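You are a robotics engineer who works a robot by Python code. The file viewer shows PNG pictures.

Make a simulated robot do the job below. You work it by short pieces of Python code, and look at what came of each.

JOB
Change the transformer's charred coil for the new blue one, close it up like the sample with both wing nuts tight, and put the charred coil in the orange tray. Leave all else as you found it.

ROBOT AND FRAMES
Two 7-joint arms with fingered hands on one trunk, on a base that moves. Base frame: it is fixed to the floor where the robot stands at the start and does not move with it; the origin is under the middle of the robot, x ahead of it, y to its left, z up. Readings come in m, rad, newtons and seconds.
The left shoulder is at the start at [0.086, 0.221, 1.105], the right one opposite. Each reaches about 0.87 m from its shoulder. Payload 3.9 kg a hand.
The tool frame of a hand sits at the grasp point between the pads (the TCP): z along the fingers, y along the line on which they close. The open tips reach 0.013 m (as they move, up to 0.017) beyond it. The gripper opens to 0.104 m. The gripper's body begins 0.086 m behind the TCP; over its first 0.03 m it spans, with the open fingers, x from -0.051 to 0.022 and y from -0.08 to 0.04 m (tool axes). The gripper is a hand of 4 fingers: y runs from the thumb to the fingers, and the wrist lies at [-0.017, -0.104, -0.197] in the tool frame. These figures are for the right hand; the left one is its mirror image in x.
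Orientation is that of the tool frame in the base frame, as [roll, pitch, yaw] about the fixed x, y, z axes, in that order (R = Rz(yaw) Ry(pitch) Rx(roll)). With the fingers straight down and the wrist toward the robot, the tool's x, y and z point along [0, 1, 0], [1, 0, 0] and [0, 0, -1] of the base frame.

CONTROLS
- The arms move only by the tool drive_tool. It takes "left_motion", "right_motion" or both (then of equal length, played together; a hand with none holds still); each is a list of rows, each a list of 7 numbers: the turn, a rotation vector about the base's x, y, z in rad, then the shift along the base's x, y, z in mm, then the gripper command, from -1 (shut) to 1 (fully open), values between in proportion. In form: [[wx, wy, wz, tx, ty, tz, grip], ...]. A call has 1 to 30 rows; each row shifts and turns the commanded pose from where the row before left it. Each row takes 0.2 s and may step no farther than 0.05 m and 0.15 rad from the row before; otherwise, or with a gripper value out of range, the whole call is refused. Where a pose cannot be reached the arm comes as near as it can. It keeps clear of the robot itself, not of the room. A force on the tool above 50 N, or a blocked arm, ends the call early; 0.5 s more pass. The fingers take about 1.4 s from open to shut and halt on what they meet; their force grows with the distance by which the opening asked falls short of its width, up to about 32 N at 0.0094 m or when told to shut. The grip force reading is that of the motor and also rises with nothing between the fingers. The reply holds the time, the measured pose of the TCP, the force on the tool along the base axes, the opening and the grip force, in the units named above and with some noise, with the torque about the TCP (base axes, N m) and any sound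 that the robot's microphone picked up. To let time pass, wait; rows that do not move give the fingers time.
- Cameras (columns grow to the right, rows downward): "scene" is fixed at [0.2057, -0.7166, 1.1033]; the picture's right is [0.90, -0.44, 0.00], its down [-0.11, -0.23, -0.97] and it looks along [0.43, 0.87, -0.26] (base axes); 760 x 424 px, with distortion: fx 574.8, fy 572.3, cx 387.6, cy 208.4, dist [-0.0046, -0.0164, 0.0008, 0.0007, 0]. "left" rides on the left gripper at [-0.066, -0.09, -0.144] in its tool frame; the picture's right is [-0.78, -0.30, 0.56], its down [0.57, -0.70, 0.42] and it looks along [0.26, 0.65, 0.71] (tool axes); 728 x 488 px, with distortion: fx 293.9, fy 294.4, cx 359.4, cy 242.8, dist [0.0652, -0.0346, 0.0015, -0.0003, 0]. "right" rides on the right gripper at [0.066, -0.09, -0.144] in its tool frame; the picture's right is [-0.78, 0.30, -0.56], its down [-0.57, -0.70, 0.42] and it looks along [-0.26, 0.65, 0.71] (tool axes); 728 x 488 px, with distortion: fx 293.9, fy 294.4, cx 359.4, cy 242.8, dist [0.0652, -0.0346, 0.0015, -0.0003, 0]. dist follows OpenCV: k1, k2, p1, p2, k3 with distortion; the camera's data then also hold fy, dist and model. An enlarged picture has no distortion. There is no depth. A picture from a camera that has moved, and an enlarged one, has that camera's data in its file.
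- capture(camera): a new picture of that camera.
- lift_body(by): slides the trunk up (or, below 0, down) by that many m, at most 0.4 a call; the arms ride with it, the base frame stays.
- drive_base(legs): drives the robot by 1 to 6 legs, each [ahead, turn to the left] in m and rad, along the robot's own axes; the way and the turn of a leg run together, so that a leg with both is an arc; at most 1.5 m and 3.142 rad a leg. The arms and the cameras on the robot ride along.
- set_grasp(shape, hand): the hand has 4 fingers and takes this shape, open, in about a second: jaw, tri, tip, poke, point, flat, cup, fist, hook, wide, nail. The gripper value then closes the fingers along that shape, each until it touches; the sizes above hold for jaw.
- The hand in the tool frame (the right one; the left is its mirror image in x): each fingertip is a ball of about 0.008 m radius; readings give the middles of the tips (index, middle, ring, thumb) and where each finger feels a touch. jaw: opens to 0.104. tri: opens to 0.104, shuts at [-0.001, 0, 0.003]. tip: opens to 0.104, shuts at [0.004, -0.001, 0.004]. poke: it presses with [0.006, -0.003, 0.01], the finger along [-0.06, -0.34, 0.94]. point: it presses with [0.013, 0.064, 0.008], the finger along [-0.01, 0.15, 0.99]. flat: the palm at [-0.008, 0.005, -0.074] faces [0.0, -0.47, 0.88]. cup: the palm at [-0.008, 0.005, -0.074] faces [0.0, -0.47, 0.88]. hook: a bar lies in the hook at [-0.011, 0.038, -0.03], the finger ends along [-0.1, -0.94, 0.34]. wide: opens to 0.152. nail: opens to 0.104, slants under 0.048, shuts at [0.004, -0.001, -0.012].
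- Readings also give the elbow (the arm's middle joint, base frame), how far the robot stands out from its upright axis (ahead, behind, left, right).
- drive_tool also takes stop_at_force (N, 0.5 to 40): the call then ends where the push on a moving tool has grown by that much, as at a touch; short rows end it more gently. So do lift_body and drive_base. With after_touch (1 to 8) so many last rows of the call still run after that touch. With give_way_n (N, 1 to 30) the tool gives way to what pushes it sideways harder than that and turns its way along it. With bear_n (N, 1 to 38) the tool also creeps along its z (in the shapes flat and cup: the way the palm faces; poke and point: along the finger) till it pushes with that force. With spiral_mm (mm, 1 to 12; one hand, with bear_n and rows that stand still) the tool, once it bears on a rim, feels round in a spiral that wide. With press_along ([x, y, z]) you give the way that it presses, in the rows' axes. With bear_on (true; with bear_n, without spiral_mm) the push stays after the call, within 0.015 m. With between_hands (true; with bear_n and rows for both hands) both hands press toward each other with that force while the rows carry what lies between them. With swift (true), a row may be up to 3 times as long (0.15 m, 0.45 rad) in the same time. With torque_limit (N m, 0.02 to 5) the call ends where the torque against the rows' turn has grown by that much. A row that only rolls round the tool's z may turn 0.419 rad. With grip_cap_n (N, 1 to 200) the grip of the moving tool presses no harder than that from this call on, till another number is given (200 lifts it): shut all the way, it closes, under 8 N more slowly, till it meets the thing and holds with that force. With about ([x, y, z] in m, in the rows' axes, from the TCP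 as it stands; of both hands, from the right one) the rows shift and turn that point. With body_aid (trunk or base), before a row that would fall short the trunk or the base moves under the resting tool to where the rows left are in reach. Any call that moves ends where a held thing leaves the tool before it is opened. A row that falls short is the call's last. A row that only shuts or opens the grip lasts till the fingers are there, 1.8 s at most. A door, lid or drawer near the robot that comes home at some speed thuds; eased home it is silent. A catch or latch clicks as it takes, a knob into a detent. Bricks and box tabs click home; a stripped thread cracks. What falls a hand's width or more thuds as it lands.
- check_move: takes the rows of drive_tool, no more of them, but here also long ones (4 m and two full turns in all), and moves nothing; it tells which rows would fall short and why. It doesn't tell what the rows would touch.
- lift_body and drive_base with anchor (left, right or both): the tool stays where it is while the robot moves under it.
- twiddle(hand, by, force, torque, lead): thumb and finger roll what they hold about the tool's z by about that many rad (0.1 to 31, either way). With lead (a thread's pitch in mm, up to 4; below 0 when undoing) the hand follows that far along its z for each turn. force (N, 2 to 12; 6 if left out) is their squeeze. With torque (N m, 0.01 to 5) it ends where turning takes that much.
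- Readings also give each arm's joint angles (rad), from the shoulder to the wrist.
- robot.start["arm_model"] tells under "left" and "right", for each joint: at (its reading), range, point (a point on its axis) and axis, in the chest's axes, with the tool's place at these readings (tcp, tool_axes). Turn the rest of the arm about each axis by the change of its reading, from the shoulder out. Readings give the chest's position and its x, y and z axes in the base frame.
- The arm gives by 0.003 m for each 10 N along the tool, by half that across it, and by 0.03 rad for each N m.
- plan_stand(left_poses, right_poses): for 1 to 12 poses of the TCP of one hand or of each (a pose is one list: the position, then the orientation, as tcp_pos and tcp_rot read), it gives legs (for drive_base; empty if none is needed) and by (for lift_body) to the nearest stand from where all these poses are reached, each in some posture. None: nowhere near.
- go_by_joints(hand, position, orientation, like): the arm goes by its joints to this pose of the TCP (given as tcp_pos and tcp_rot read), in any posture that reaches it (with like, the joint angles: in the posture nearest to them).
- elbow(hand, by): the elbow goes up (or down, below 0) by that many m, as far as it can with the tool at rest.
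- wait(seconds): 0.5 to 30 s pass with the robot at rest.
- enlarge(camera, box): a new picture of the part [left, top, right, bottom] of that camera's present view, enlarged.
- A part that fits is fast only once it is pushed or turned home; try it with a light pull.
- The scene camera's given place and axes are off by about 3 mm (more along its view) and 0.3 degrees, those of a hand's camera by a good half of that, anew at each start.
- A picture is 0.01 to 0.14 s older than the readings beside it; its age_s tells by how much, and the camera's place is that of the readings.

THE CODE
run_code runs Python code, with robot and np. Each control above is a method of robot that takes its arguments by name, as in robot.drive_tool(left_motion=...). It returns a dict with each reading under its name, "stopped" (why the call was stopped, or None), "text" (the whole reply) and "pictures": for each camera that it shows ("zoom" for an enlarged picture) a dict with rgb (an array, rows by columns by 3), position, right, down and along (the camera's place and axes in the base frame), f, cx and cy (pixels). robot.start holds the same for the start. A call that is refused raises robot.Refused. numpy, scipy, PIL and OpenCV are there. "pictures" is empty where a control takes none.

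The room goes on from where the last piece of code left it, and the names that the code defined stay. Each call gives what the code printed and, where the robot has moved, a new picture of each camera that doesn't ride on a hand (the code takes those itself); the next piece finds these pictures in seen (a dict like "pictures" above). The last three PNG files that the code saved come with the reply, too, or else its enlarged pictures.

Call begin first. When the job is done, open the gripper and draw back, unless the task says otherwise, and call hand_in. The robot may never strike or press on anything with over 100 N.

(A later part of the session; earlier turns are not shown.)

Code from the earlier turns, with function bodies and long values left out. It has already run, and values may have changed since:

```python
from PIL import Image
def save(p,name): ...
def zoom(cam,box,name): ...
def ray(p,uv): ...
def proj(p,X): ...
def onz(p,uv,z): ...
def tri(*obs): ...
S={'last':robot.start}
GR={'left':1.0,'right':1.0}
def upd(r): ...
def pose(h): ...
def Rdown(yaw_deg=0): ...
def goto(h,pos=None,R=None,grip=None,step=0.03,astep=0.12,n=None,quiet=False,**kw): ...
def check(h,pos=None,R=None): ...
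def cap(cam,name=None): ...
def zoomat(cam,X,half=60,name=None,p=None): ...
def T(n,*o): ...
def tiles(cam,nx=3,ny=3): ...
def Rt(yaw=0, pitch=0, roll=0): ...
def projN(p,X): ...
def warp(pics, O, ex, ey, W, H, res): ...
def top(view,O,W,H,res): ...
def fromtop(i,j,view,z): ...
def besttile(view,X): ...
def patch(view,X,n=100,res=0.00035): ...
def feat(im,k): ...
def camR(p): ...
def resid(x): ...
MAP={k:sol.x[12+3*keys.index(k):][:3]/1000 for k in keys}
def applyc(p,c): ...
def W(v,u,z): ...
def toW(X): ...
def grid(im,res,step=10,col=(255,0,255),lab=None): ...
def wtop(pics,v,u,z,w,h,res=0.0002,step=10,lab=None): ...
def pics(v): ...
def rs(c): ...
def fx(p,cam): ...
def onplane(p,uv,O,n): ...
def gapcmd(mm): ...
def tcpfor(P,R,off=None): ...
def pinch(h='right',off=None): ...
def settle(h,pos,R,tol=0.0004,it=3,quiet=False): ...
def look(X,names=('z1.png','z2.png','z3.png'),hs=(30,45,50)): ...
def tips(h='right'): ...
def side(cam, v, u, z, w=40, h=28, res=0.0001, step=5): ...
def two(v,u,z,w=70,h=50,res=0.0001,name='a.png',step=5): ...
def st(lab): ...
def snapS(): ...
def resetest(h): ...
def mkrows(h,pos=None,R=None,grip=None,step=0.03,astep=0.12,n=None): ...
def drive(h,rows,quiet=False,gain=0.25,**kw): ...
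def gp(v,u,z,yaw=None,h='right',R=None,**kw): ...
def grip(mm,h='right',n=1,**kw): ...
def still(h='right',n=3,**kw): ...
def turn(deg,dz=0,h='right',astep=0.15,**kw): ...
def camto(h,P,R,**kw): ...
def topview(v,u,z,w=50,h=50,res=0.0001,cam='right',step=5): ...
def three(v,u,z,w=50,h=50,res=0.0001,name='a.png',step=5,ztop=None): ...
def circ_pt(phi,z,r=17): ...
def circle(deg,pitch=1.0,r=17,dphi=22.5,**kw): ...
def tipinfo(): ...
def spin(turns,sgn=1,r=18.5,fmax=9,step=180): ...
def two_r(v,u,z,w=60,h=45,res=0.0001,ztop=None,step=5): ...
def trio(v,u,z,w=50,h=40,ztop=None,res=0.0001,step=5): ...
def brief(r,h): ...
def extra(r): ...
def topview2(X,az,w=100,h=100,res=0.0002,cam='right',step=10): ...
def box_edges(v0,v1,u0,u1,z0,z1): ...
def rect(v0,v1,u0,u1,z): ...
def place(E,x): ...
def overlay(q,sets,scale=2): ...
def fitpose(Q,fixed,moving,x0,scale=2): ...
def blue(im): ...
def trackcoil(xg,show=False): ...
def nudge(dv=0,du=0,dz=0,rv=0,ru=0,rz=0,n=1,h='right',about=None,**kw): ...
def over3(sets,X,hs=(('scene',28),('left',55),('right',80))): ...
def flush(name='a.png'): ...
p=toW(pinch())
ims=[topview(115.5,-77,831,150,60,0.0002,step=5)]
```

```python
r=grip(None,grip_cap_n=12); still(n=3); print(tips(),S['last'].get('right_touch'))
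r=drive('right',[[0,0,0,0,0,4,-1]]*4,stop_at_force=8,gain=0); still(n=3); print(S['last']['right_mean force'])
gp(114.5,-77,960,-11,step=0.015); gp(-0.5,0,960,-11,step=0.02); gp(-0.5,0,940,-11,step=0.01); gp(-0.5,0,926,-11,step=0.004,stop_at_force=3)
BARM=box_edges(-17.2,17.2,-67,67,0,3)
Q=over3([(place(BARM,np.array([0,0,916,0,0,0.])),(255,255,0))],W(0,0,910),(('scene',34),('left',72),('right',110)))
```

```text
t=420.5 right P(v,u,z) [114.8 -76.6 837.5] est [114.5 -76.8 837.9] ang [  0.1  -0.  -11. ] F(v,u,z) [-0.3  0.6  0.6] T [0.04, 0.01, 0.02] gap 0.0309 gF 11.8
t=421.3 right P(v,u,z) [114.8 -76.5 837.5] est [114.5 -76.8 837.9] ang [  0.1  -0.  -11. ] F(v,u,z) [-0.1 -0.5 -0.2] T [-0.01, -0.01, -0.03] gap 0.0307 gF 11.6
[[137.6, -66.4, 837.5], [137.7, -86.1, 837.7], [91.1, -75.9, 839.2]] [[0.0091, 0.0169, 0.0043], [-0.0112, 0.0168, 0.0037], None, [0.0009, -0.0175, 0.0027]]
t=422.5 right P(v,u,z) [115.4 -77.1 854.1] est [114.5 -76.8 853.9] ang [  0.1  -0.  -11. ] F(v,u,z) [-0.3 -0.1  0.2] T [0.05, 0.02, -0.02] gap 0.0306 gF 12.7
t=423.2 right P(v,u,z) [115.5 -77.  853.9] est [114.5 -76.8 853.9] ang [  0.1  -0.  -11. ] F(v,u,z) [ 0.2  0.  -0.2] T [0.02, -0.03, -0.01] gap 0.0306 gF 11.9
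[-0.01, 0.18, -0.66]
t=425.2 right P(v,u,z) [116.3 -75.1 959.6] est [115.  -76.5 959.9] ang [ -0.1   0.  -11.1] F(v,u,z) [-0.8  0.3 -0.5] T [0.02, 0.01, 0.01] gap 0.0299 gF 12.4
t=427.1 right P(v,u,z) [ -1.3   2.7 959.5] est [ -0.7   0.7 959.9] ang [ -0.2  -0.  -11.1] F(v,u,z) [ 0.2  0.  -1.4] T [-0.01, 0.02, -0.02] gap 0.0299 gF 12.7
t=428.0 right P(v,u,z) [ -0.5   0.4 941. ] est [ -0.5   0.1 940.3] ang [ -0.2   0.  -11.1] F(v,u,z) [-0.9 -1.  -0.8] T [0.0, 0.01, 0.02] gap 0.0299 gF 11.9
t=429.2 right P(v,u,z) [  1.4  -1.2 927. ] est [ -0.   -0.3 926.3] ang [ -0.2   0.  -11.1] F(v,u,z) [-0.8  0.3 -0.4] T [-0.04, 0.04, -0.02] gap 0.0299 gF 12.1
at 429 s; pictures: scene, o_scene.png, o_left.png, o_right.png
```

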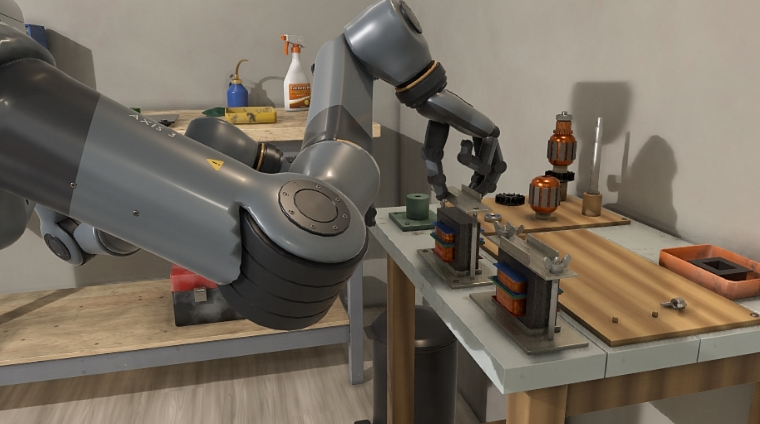

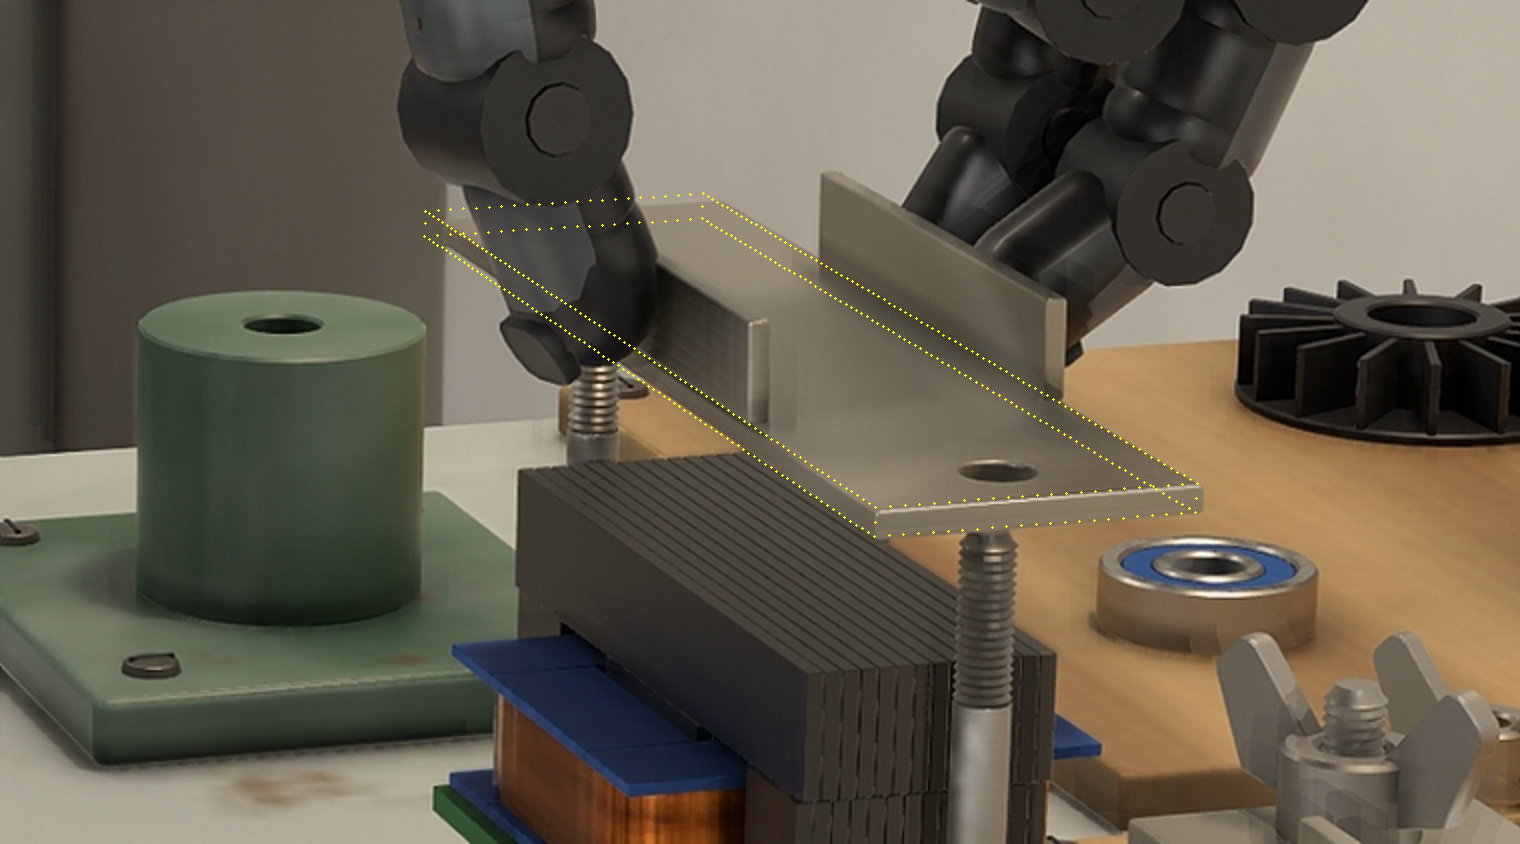

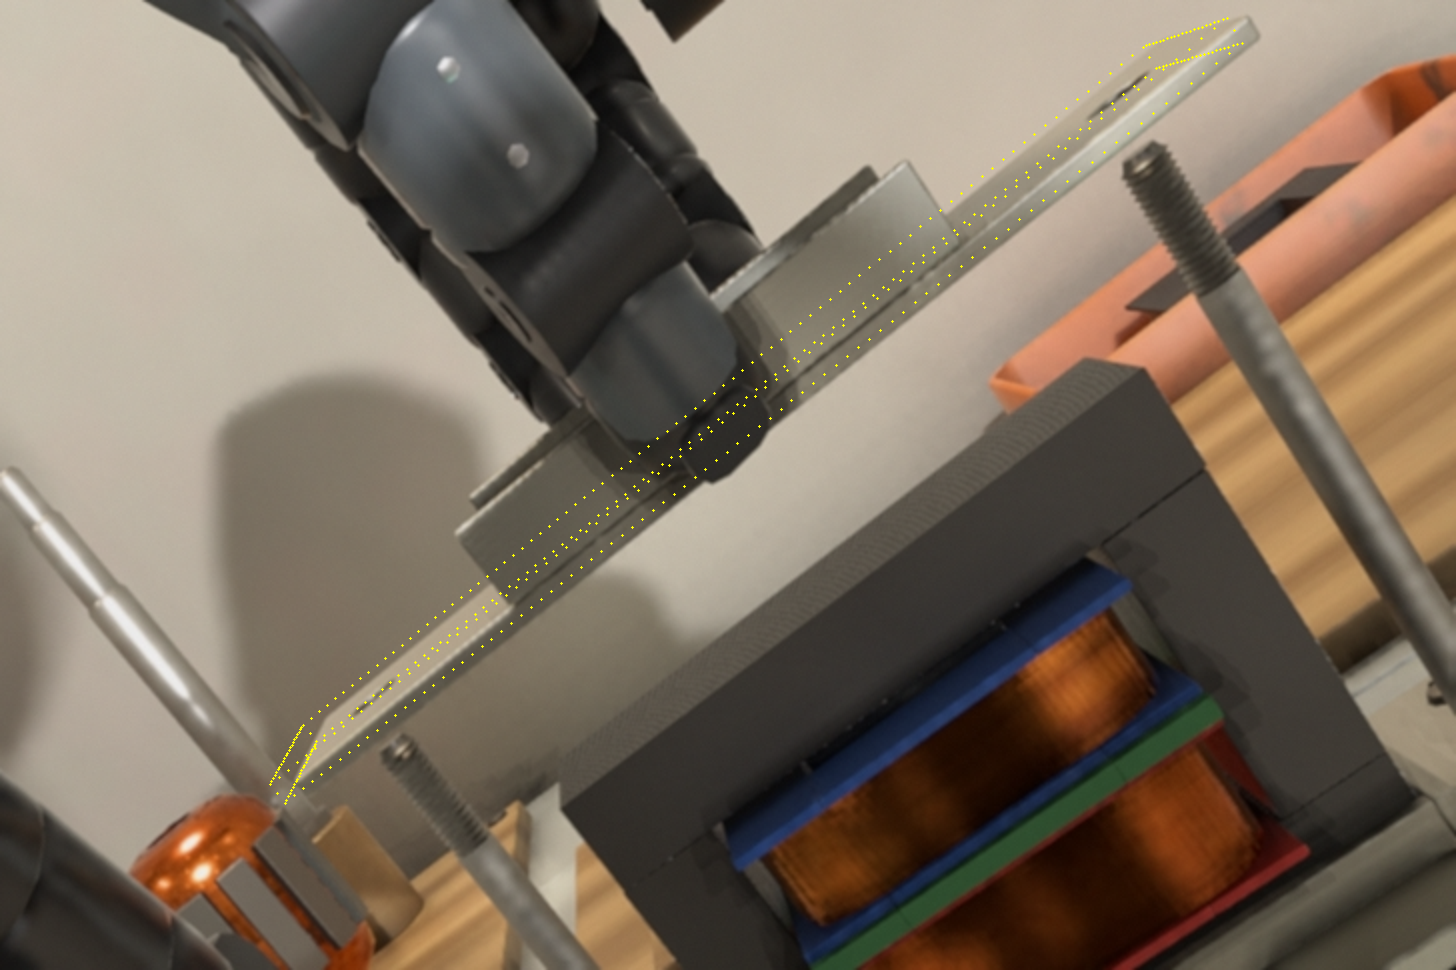

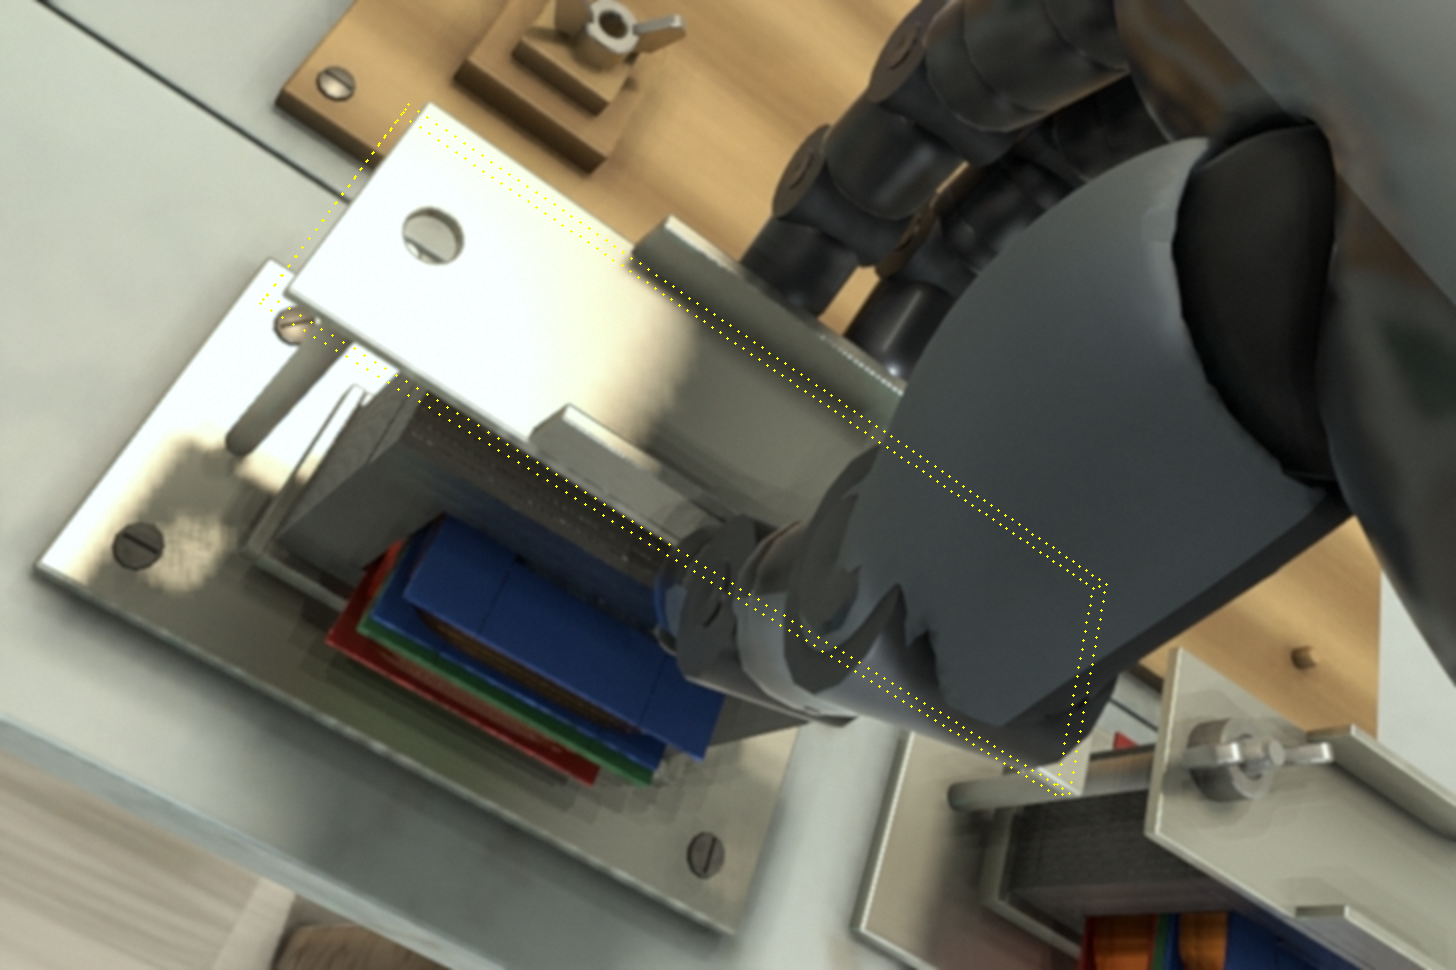

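```python
fixed={'left':[((0,-56,912.3),(1142,156)),((0,56,912.3),(395,745)),((-14,42,894.3),(563,806)),((-14,-42,894.3),(1144,369))],
'right':[(tuple(toW(MAP['sLF'])),(138,546)),(tuple(toW(MAP['sRF'])),(706,855)),((-27,27,878.7),(406,598))]}
moving={'scene':[((-17.2,-67,3),(877,511)),((17.2,-67,3),(1203,484)),((-17.2,-67,0),(877,538)),((17.2,-67,0),(1202,511)),((0,-56,3),(998,471))],
'left':[((-17.2,-67,3),(1248,16)),((-17.2,-67,0),(1261,38)),((-17.2,67,0),(298,797)),((17.2,67,3),(322,722))],
'right':[((17.2,67,3),(429,103)),((-17.2,67,3),(288,289)),((0,56,3),(433,236))]}
xb=fitpose(Q,fixed,moving,np.array([0,0,916,0,0,0.]))
nudge(-xb[0],-xb[1],0,-xb[3],-xb[4],-xb[5],n=2)
r=nudge(0,0,-10,n=6,stop_at_force=3)
Image.fromarray(trio(0,0,905,150,70,res=0.0003,ztop=909,step=10)).save('a.png')
```

```text
pose [  0.7   -0.92 916.03  -0.04  -0.14  -0.57] cam [-0.1  1.   1.  -0.6  0.7 -0.3] res [0.3 0.1 0.1 0.3 0.2 0.3 0.3 0.9 0.3 0.2 0.2 0.6 0.5 1.  0.1 0.5 0.2 0.1 0.2]
t=429.7 right P(v,u,z) [  0.2   0.3 925.5] est [ -0.7   0.6 926.3] ang [ -0.2   0.1 -10.7] F(v,u,z) [ 0.2  0.4 -1.9] T [-0.01, 0.05, 0.0] gap 0.0299 gF 11.9
t=431.3 right P(v,u,z) [ -1.    1.8 916.1] est [ -0.7   0.6 916.3] ang [ -0.2   0.1 -10.6] F(v,u,z) [ 0.4  0.5 -1.1] T [-0.04, 0.01, 0.01] gap 0.0304 gF 12.3
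at 431 s; pictures: scene, a.png
```

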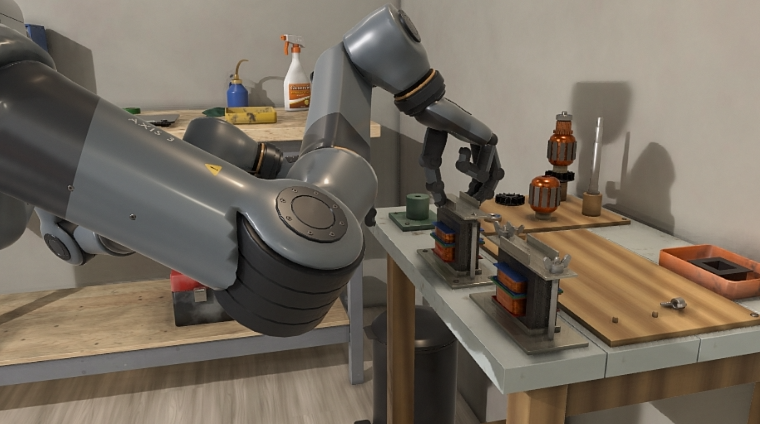

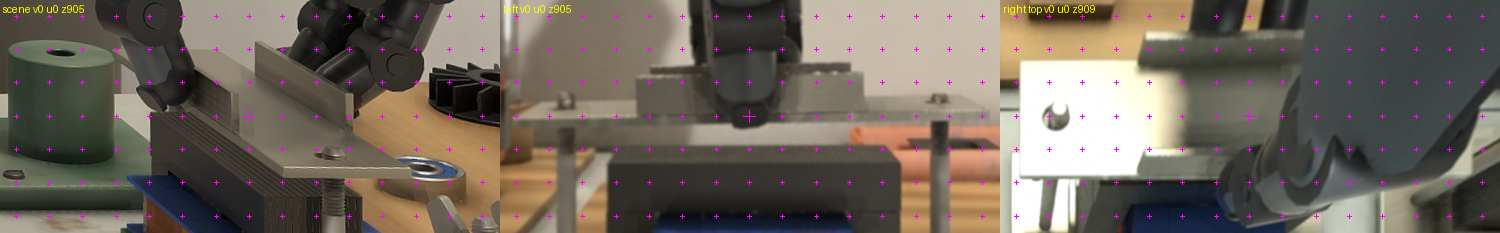

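```python
nudge(0.2,-0.9,0)
r=nudge(0,0,-14,n=8,stop_at_force=3.5); still(n=3); print(S['last']['right_mean force'])
ims=[np.hstack([side('scene',0,-56,900,60,36),side('left',0,-56,900,36,36),side('left',0,56,900,36,36),topview(0,56,897.3,36,36)])]
Image.fromarray(np.vstack(ims)).save('a.png')
```

```text
t=431.8 right P(v,u,z) [  0.1   0.1 917.3] est [ -0.5  -0.3 916.3] ang [ -0.2   0.1 -10.6] F(v,u,z) [-0.1 -0.  -1.4] T [0.02, -0.01, 0.01] gap 0.0304 gF 12.0
t=434.1 right P(v,u,z) [ -1.1  -1.  904.4] est [ -1.1  -1.  904.4] ang [ -0.2  -0.  -10.6] F(v,u,z) [0.1 0.  0.2] T [-0.01, -0.04, 0.0] gap 0.0305 gF 11.9 STOP=stopped in row 8 (right hand): the force on the tool changed by as much as was asked; the 
t=434.8 right P(v,u,z) [ -1.1  -1.  904.4] est [ -1.1  -1.  904.4] ang [ -0.2  -0.  -10.6] F(v,u,z) [-0.3  1.4  0.6] T [0.02, -0.03, 0.0] gap 0.0305 gF 12.3
[0.5, 0.47, 0.82]
at 435 s; pictures: scene, a.png
```

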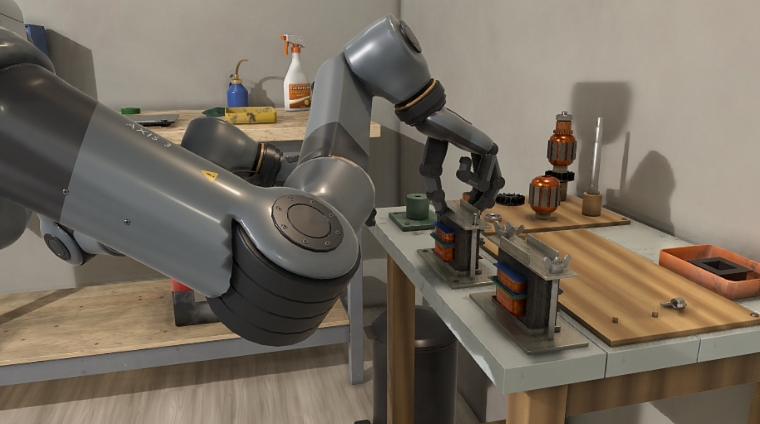

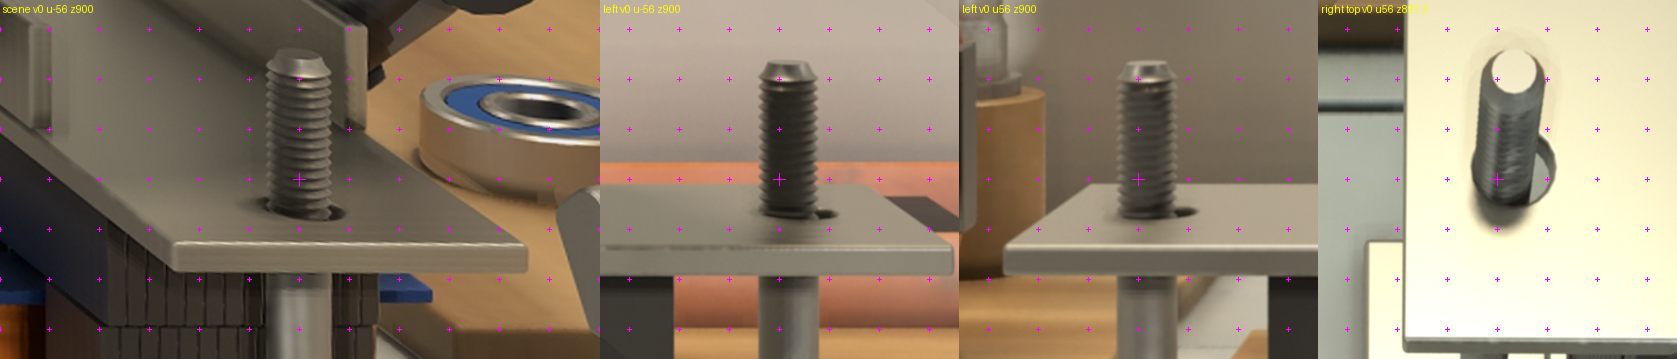

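```python
nudge(0,0,1.5); nudge(0,1.1,0); r=nudge(0,0,-1.8,n=2); still(n=3); print(S['last']['right_mean force'])
ims=[np.hstack([side('scene',0,-56,900,60,36),side('left',0,-56,900,36,36),side('left',0,56,900,36,36),topview(0,56,897.3,36,36)])]
Image.fromarray(np.vstack(ims)).save('a.png')
```

```text
t=435.3 right P(v,u,z) [ -1.   -1.  904.7] est [ -1.1  -1.  905.9] ang [ -0.2   0.1 -10.6] F(v,u,z) [ 1.7 -0.2 -2. ] T [0.03, -0.03, 0.01] gap 0.0308 gF 12.1
t=435.8 right P(v,u,z) [  0.3   0.2 905.9] est [ -1.1   0.1 905.9] ang [ -0.2   0.1 -10.6] F(v,u,z) [-0.7  0.3 -0.1] T [-0.01, 0.0, -0.02] gap 0.0308 gF 12.1
t=436.7 right P(v,u,z) [ -0.9  -0.2 904.4] est [ -1.1   0.1 904.1] ang [ -0.2   0.1 -10.6] F(v,u,z) [ 0.5  0.9 -1.4] T [-0.02, 0.03, -0.01] gap 0.0308 gF 11.9
t=437.4 right P(v,u,z) [ -0.7  -0.1 904.1] est [ -1.1   0.1 904.1] ang [ -0.2   0.1 -10.6] F(v,u,z) [-0.2  0.3 -0.1] T [0.0, 0.02, 0.0] gap 0.0308 gF 11.8
[0.39, 0.16, -0.51]
at 437 s; pictures: scene, a.png
```

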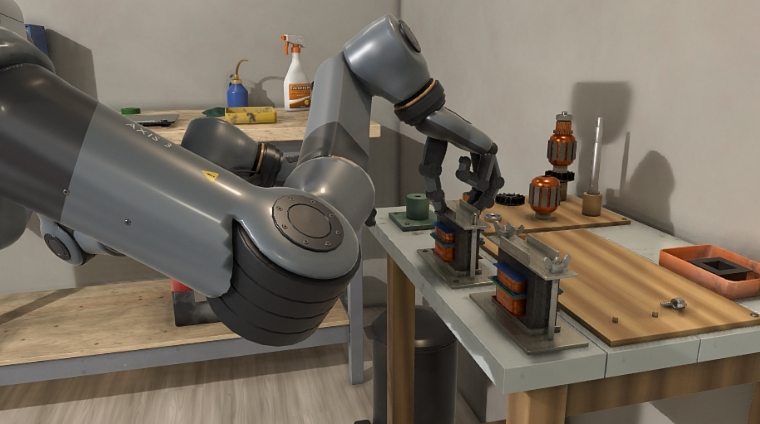

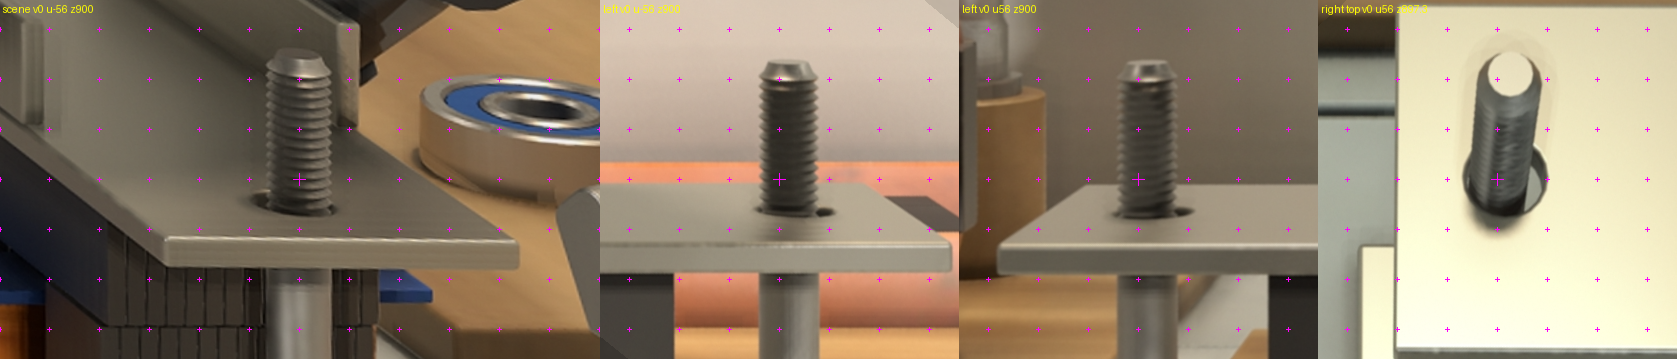

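```python
drive('right',[[0,0,0,0,0,0,gapcmd(m)] for m in (34,38,42,48)])
p=toW(pinch()); gp(p[0],p[1],930,-11,step=0.008); gp(0,0,975,-11)
r=upd(robot.set_grasp(shape='tip',hand='right')); GR['right']=1.0
OFF=np.array([0.004,-0.001,0.0035])
grip(24)
gp(107.8,43,970,-11); gp(107.8,43,920,-11); gp(107.8,43,885,-11)
ims=[two_r(109.3,43,855,ztop=855)]
gp(107.8,43,865,-11,step=0.008); gp(107.8,43,852.8,-11,step=0.004,stop_at_force=3); print(tips())
ims.append(two_r(109.3,43,855,ztop=855))
Image.fromarray(np.vstack(ims)).save('a.png')
```

```text
t=439.4 right P(v,u,z) [ -0.9  -0.  904.3] est [ -1.1   0.1 904.1] ang [ -0.2   0.1 -10.6] F(v,u,z) [ 0.5 -0.4  0.4] T [0.01, -0.01, -0.01] gap 0.0487 gF 0.0
t=440.5 right P(v,u,z) [  0.8   0.8 927.8] est [ -0.4   0.2 929.4] ang [  0.3  -0.1 -10.5] F(v,u,z) [-0.   0.1  0.5] T [-0.03, -0.01, 0.0] gap 0.0491 gF 0.2
t=441.4 right P(v,u,z) [ -1.1   2.2 973.4] est [ -0.3   0.5 974.6] ang [  0.1  -0.  -11. ] F(v,u,z) [-0.4  0.2 -0.6] T [0.05, 0.03, -0.01] gap 0.0491 gF 0.2
t=444.3 right P(v,u,z) [ -2.    7.  973.1] est [ -1.3   5.5 974.8] ang [  0.1   0.  -11. ] F(v,u,z) [-0.2  0.4  0. ] T [-0.02, 0.0, 0.05] gap 0.0267 gF 0.0
t=445.6 right P(v,u,z) [107.7  44.6 970.9] est [107.8  43.4 970.2] ang [  0.2   0.1 -10.9] F(v,u,z) [ 0.2 -0.3 -0.1] T [0.01, 0.03, 0.04] gap 0.0254 gF 0.1
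t=446.4 right P(v,u,z) [108.9  45.2 922.1] est [108.1  43.6 920.5] ang [  0.1  -0.1 -11. ] F(v,u,z) [ 1.1 -0.3 -0.4] T [-0.01, -0.01, 0.0] gap 0.0254 gF 0.1
t=447.2 right P(v,u,z) [107.7  44.4 883.9] est [107.8  43.4 884.7] ang [  0.1  -0.  -11.1] F(v,u,z) [-0.1 -0.  -0.2] T [0.02, 0.0, -0.05] gap 0.0254 gF 0.0
t=448.1 right P(v,u,z) [108.3  41.2 864.8] est [107.9  42.6 865. ] ang [  0.1  -0.1 -11.1] F(v,u,z) [-0.2 -0.4  0. ] T [-0.01, 0.02, -0.04] gap 0.0254 gF 0.1
t=449.2 right P(v,u,z) [107.5  42.7 853. ] est [107.7  42.9 852.9] ang [  0.1  -0.  -11.1] F(v,u,z) [ 0.5 -0.7 -0.7] T [0.01, 0.0, 0.0] gap 0.0254 gF 0.1
[[128.5, 47.6, 851.8], [105.6, 27.6, 902.1], [87.1, 39.0, 853.2]]
at 449 s; pictures: scene, a.png
```

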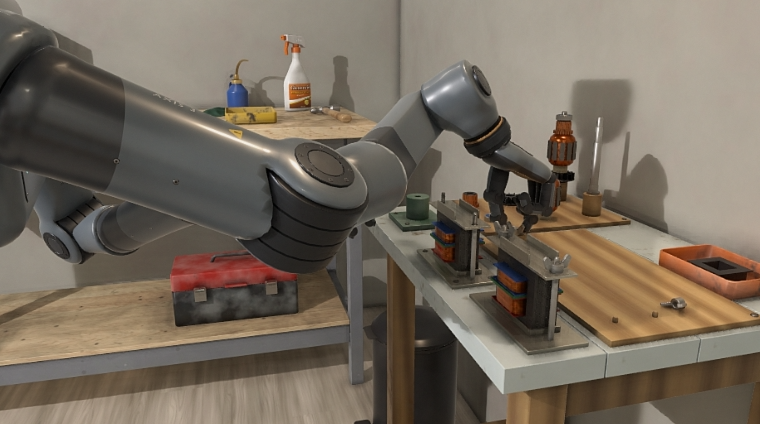

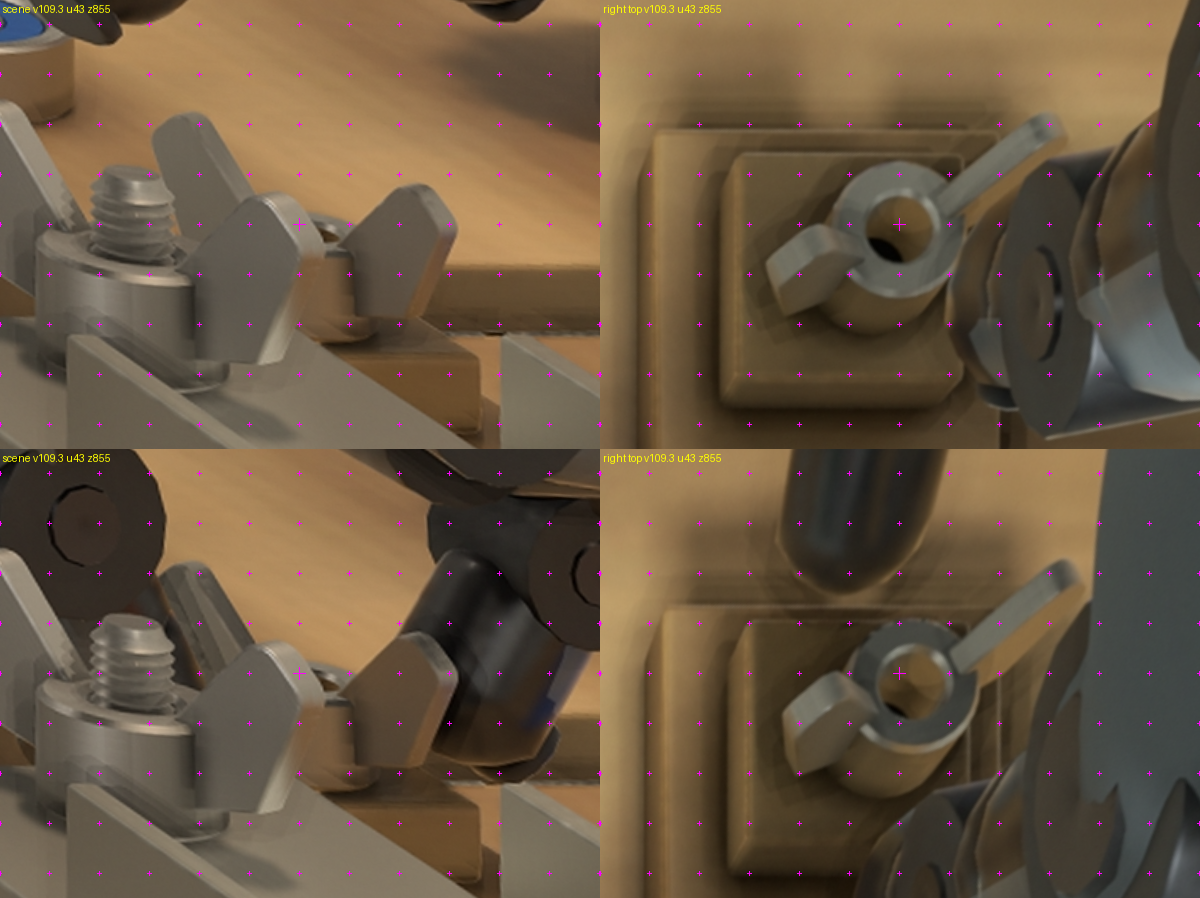

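```python
r=grip(None,grip_cap_n=4); still(n=3); print(tips(),S['last'].get('right_touch'))
ims=[two_r(109.3,43,855,ztop=855)]
r=drive('right',[[0,0,0,0,0,2,-1]]*3,gain=0); print(tips(),S['last'].get('right_touch'))
ims.append(two_r(109.3,43,861,ztop=861))
Image.fromarray(np.vstack(ims)).save('a.png')
```

```text
t=450.7 right P(v,u,z) [109.   43.5 855. ] est [107.7  42.9 852.9] ang [  0.2  -0.2 -11.1] F(v,u,z) [ 1.8 -0.4  2.3] T [0.02, -0.07, 0.0] gap 0.0076 gF 3.8
t=451.5 right P(v,u,z) [108.9  43.5 855.1] est [107.7  42.9 852.9] ang [  0.2  -0.2 -11.1] F(v,u,z) [3.1 0.2 1.9] T [0.03, -0.04, -0.05] gap 0.0072 gF 3.8
[[121.2, 47.7, 854.2], [107.2, 28.4, 913.1], [96.0, 39.4, 856.5]] [[0.0078, 0.009, 0.0082], None, None, [0.0007, -0.0067, 0.0033]]
t=452.4 right P(v,u,z) [107.5  42.9 858. ] est [107.7  42.9 858.9] ang [  0.1  -0.1 -11.1] F(v,u,z) [ 0.  -0.1 -0.8] T [0.01, 0.02, 0.01] gap 0.007 gF 3.8
[[117.7, 47.2, 857.5], [105.9, 27.9, 916.0], [94.0, 38.0, 858.8]] [[0.0061, 0.0037, 0.004], None, None, [0.002, -0.0076, 0.0036]]
at 452 s; pictures: scene, a.png
```

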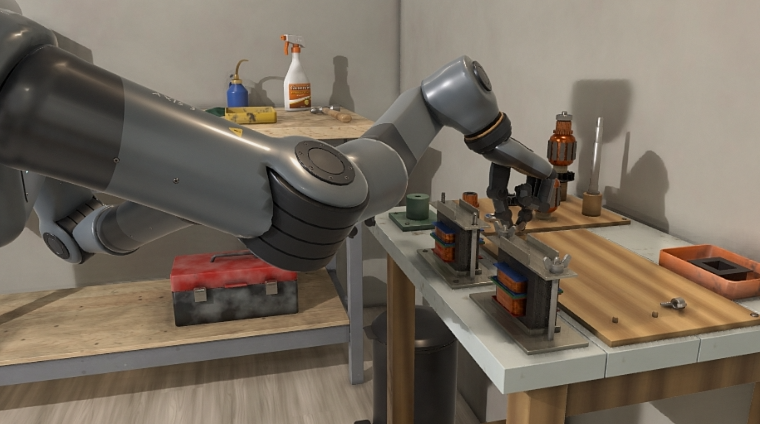

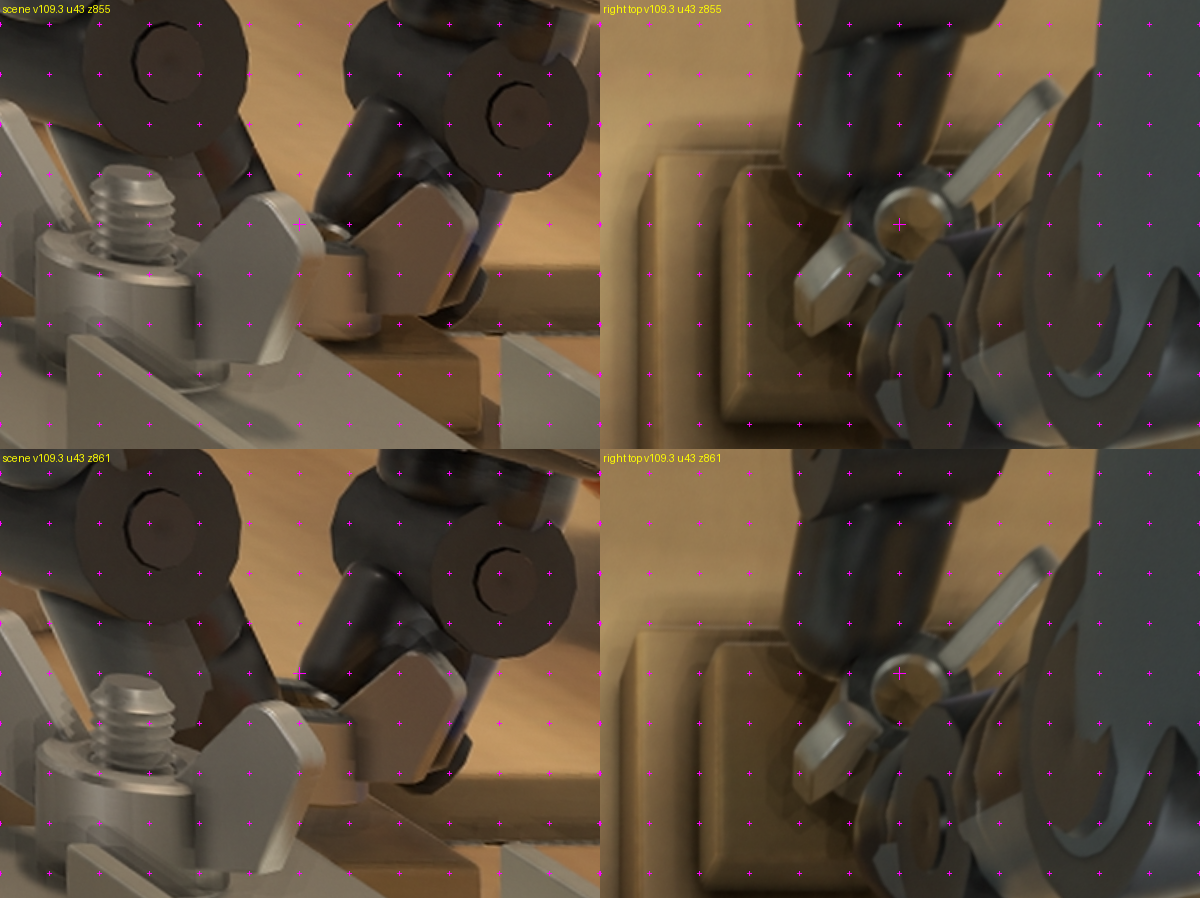

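```python
ims=[]
for i in range(2):
    r=upd(robot.wait(seconds=4)); print(r['right_finger_gap'],r['right_gripper_force'],r['right_fingertips'][0],r['right_fingertips'][3],r.get('right_touch'))
    ims.append(two_r(109.3,43,861,ztop=861))
Image.fromarray(np.vstack(ims)).save('a.png')
```

```text
0.0071 4.0 [0.0083, 0.0092, 0.004] [-0.0002, -0.0141, 0.0033] [[0.0058, 0.0039, 0.0046], None, None, [0.0019, -0.0076, 0.0033]]
0.0071 4.2 [0.0083, 0.0092, 0.004] [-0.0002, -0.0141, 0.0033] [[0.0057, 0.0039, 0.0041], None, None, [0.0026, -0.0081, 0.0036]]
at 460 s; pictures: scene, a.png
```

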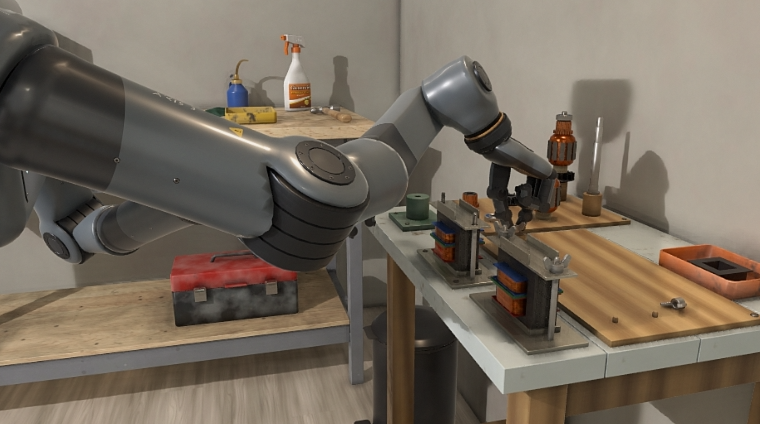

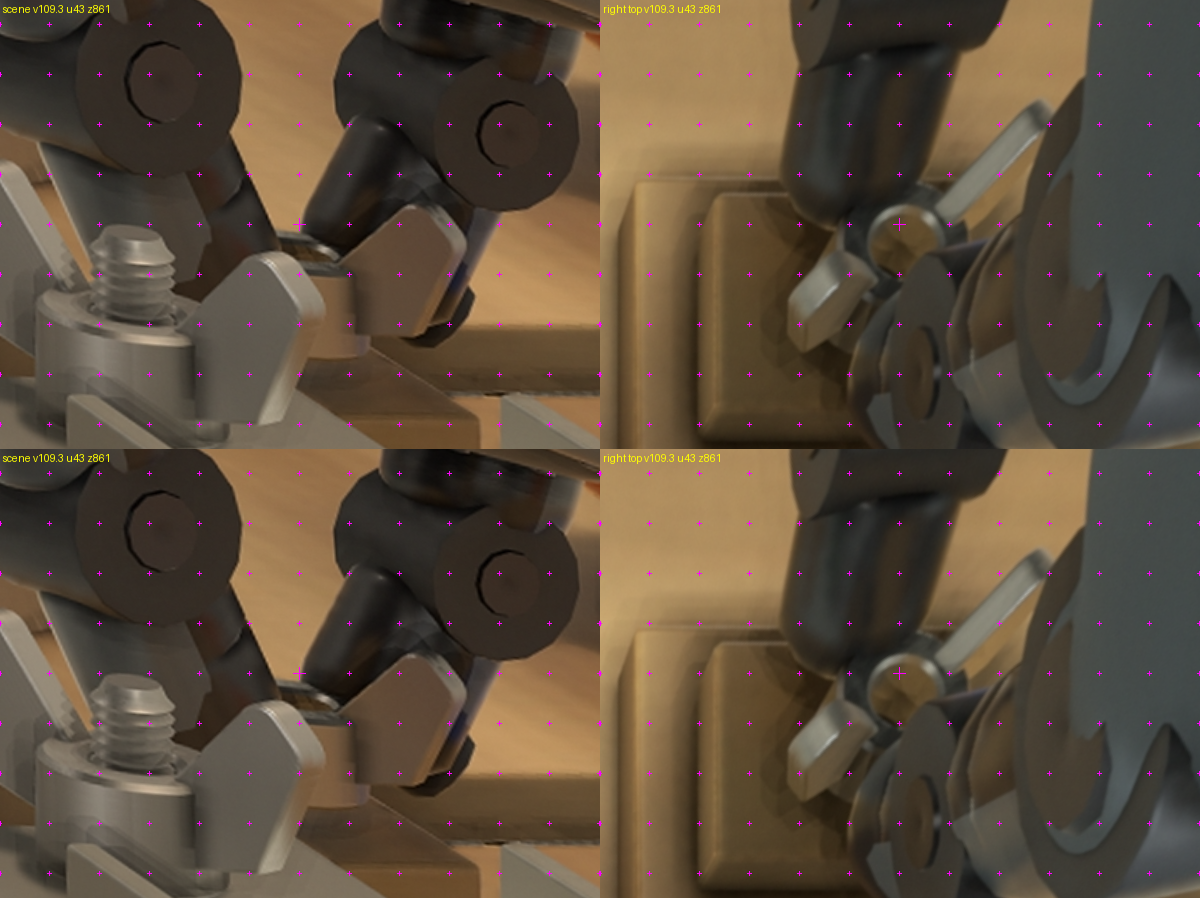

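```python
gp(107.7,43,940,-11,step=0.012); gp(-1,56.5,940,-11,step=0.012); gp(-1,56.5,925,-11,step=0.005)
print(tips(),S['last'].get('right_touch'))
Image.fromarray(trio(0,56,918,50,44,ztop=925)).save('a.png')
```

```text
t=462.2 right P(v,u,z) [107.4  41.3 942.4] est [107.6  42.6 940.6] ang [  0.1  -0.1 -11.1] F(v,u,z) [-0.3  0.3 -0.1] T [-0.01, -0.02, -0.01] gap 0.0071 gF 4.5
t=464.7 right P(v,u,z) [  1.2  56.7 939. ] est [ -0.4  56.6 939.8] ang [  0.1  -0.1 -11.1] F(v,u,z) [ 0.1 -0.7 -0.7] T [-0.04, -0.01, -0.01] gap 0.0071 gF 3.7
t=465.8 right P(v,u,z) [ -1.1  56.2 924. ] est [ -1.   56.4 924.8] ang [  0.1  -0.  -11.1] F(v,u,z) [ 0.3 -0.5  0.2] T [0.0, -0.01, -0.01] gap 0.0071 gF 4.2
[[9.1, 60.4, 923.5], [-2.7, 41.1, 982.0], [-14.2, 52.0, 924.2]] [[0.0055, 0.0037, 0.0035], None, None, [0.0018, -0.0075, 0.0025]]
at 466 s; pictures: scene, a.png
```

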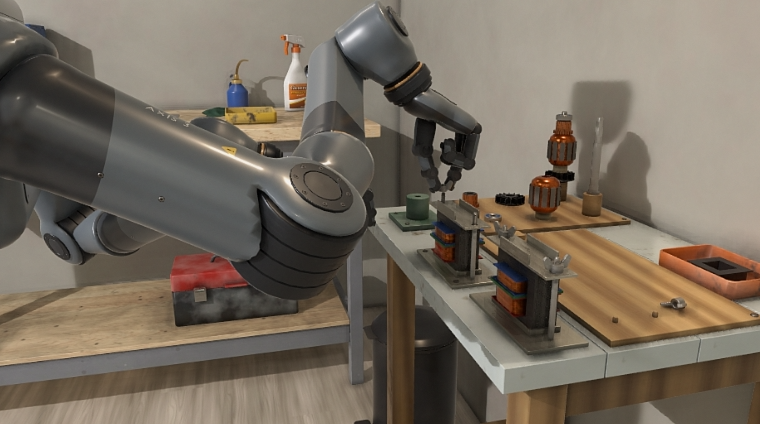

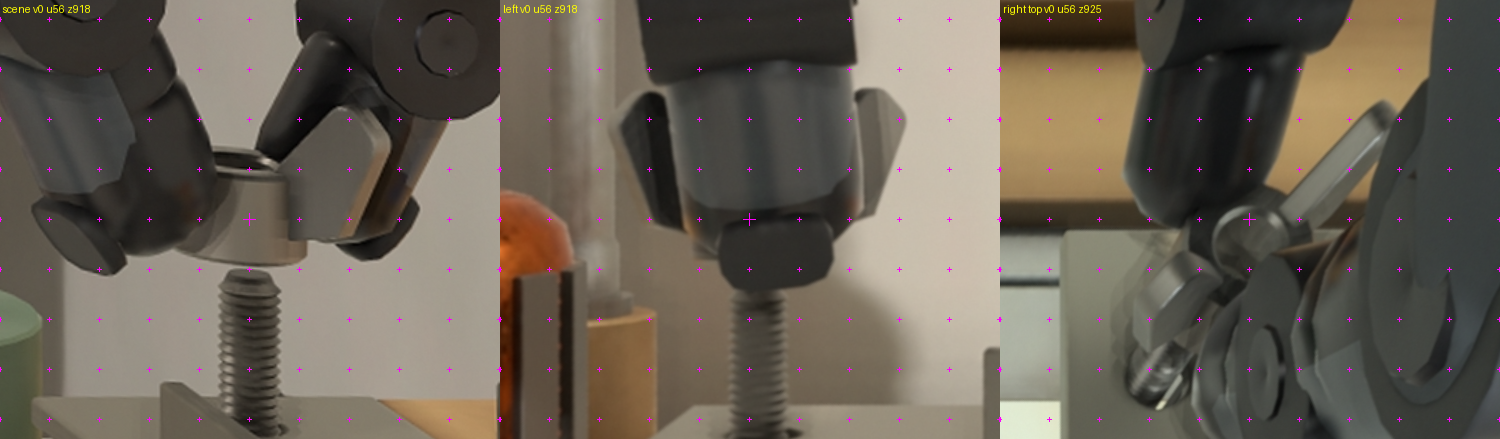

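```python
nudge(1.4,0.2,-1.2)
Image.fromarray(trio(0,56,916,50,44,ztop=924)).save('a.png')
```

```text
t=466.3 right P(v,u,z) [  0.   57.2 922.2] est [  0.4  56.6 923.6] ang [  0.1  -0.  -11.1] F(v,u,z) [ 0.1  0.2 -0.5] T [0.0, 0.01, -0.02] gap 0.0071 gF 4.1
at 466 s; pictures: scene, a.png
```

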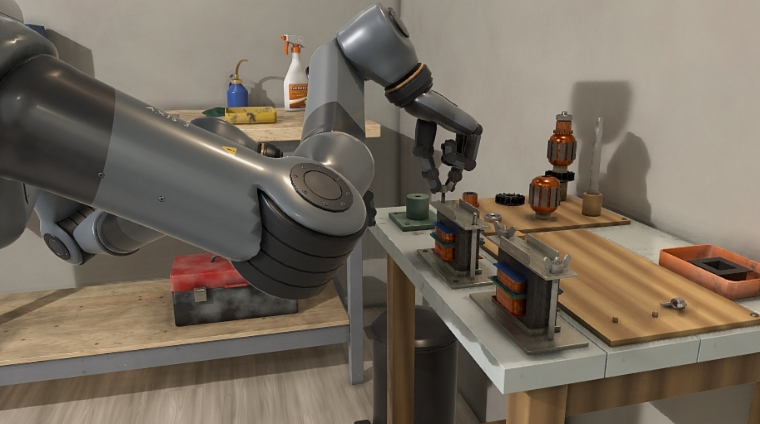

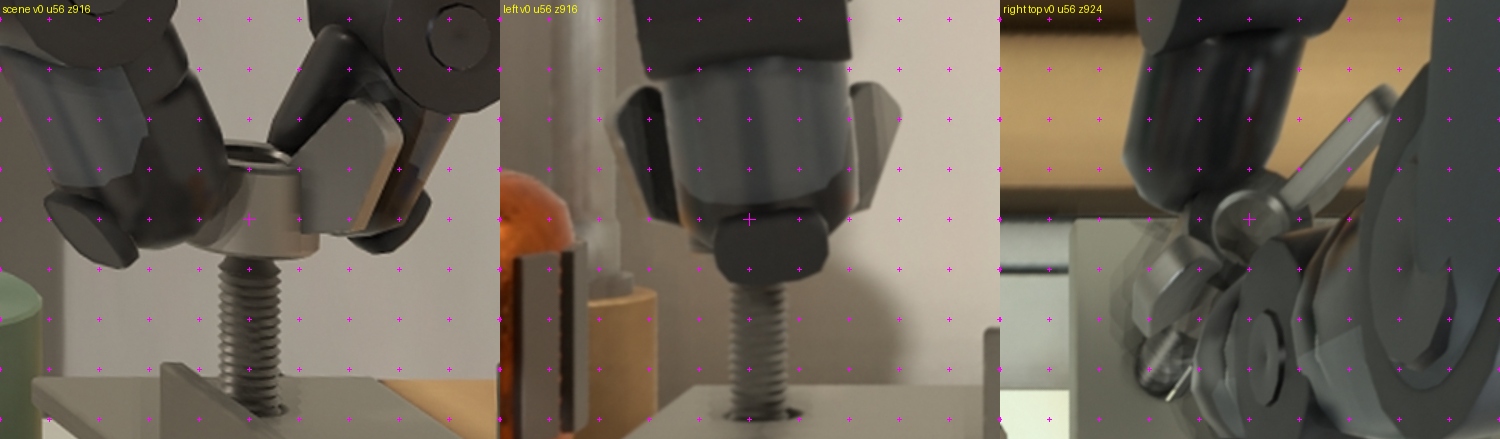

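```python
r=nudge(0,0,-9,n=6,stop_at_force=2.5); print(S['last'].get('right_touch'))
Image.fromarray(trio(0,56,910,50,44,ztop=915)).save('a.png')
```

```text
t=467.9 right P(v,u,z) [  0.5  56.6 913.8] est [  0.4  56.6 914.6] ang [  0.1  -0.  -11.1] F(v,u,z) [ 0.3 -0.  -0.5] T [0.02, 0.0, -0.01] gap 0.0071 gF 3.7
[[0.0061, 0.0042, 0.0045], None, None, [0.0017, -0.0084, 0.0033]]
at 468 s; pictures: scene, a.png
```

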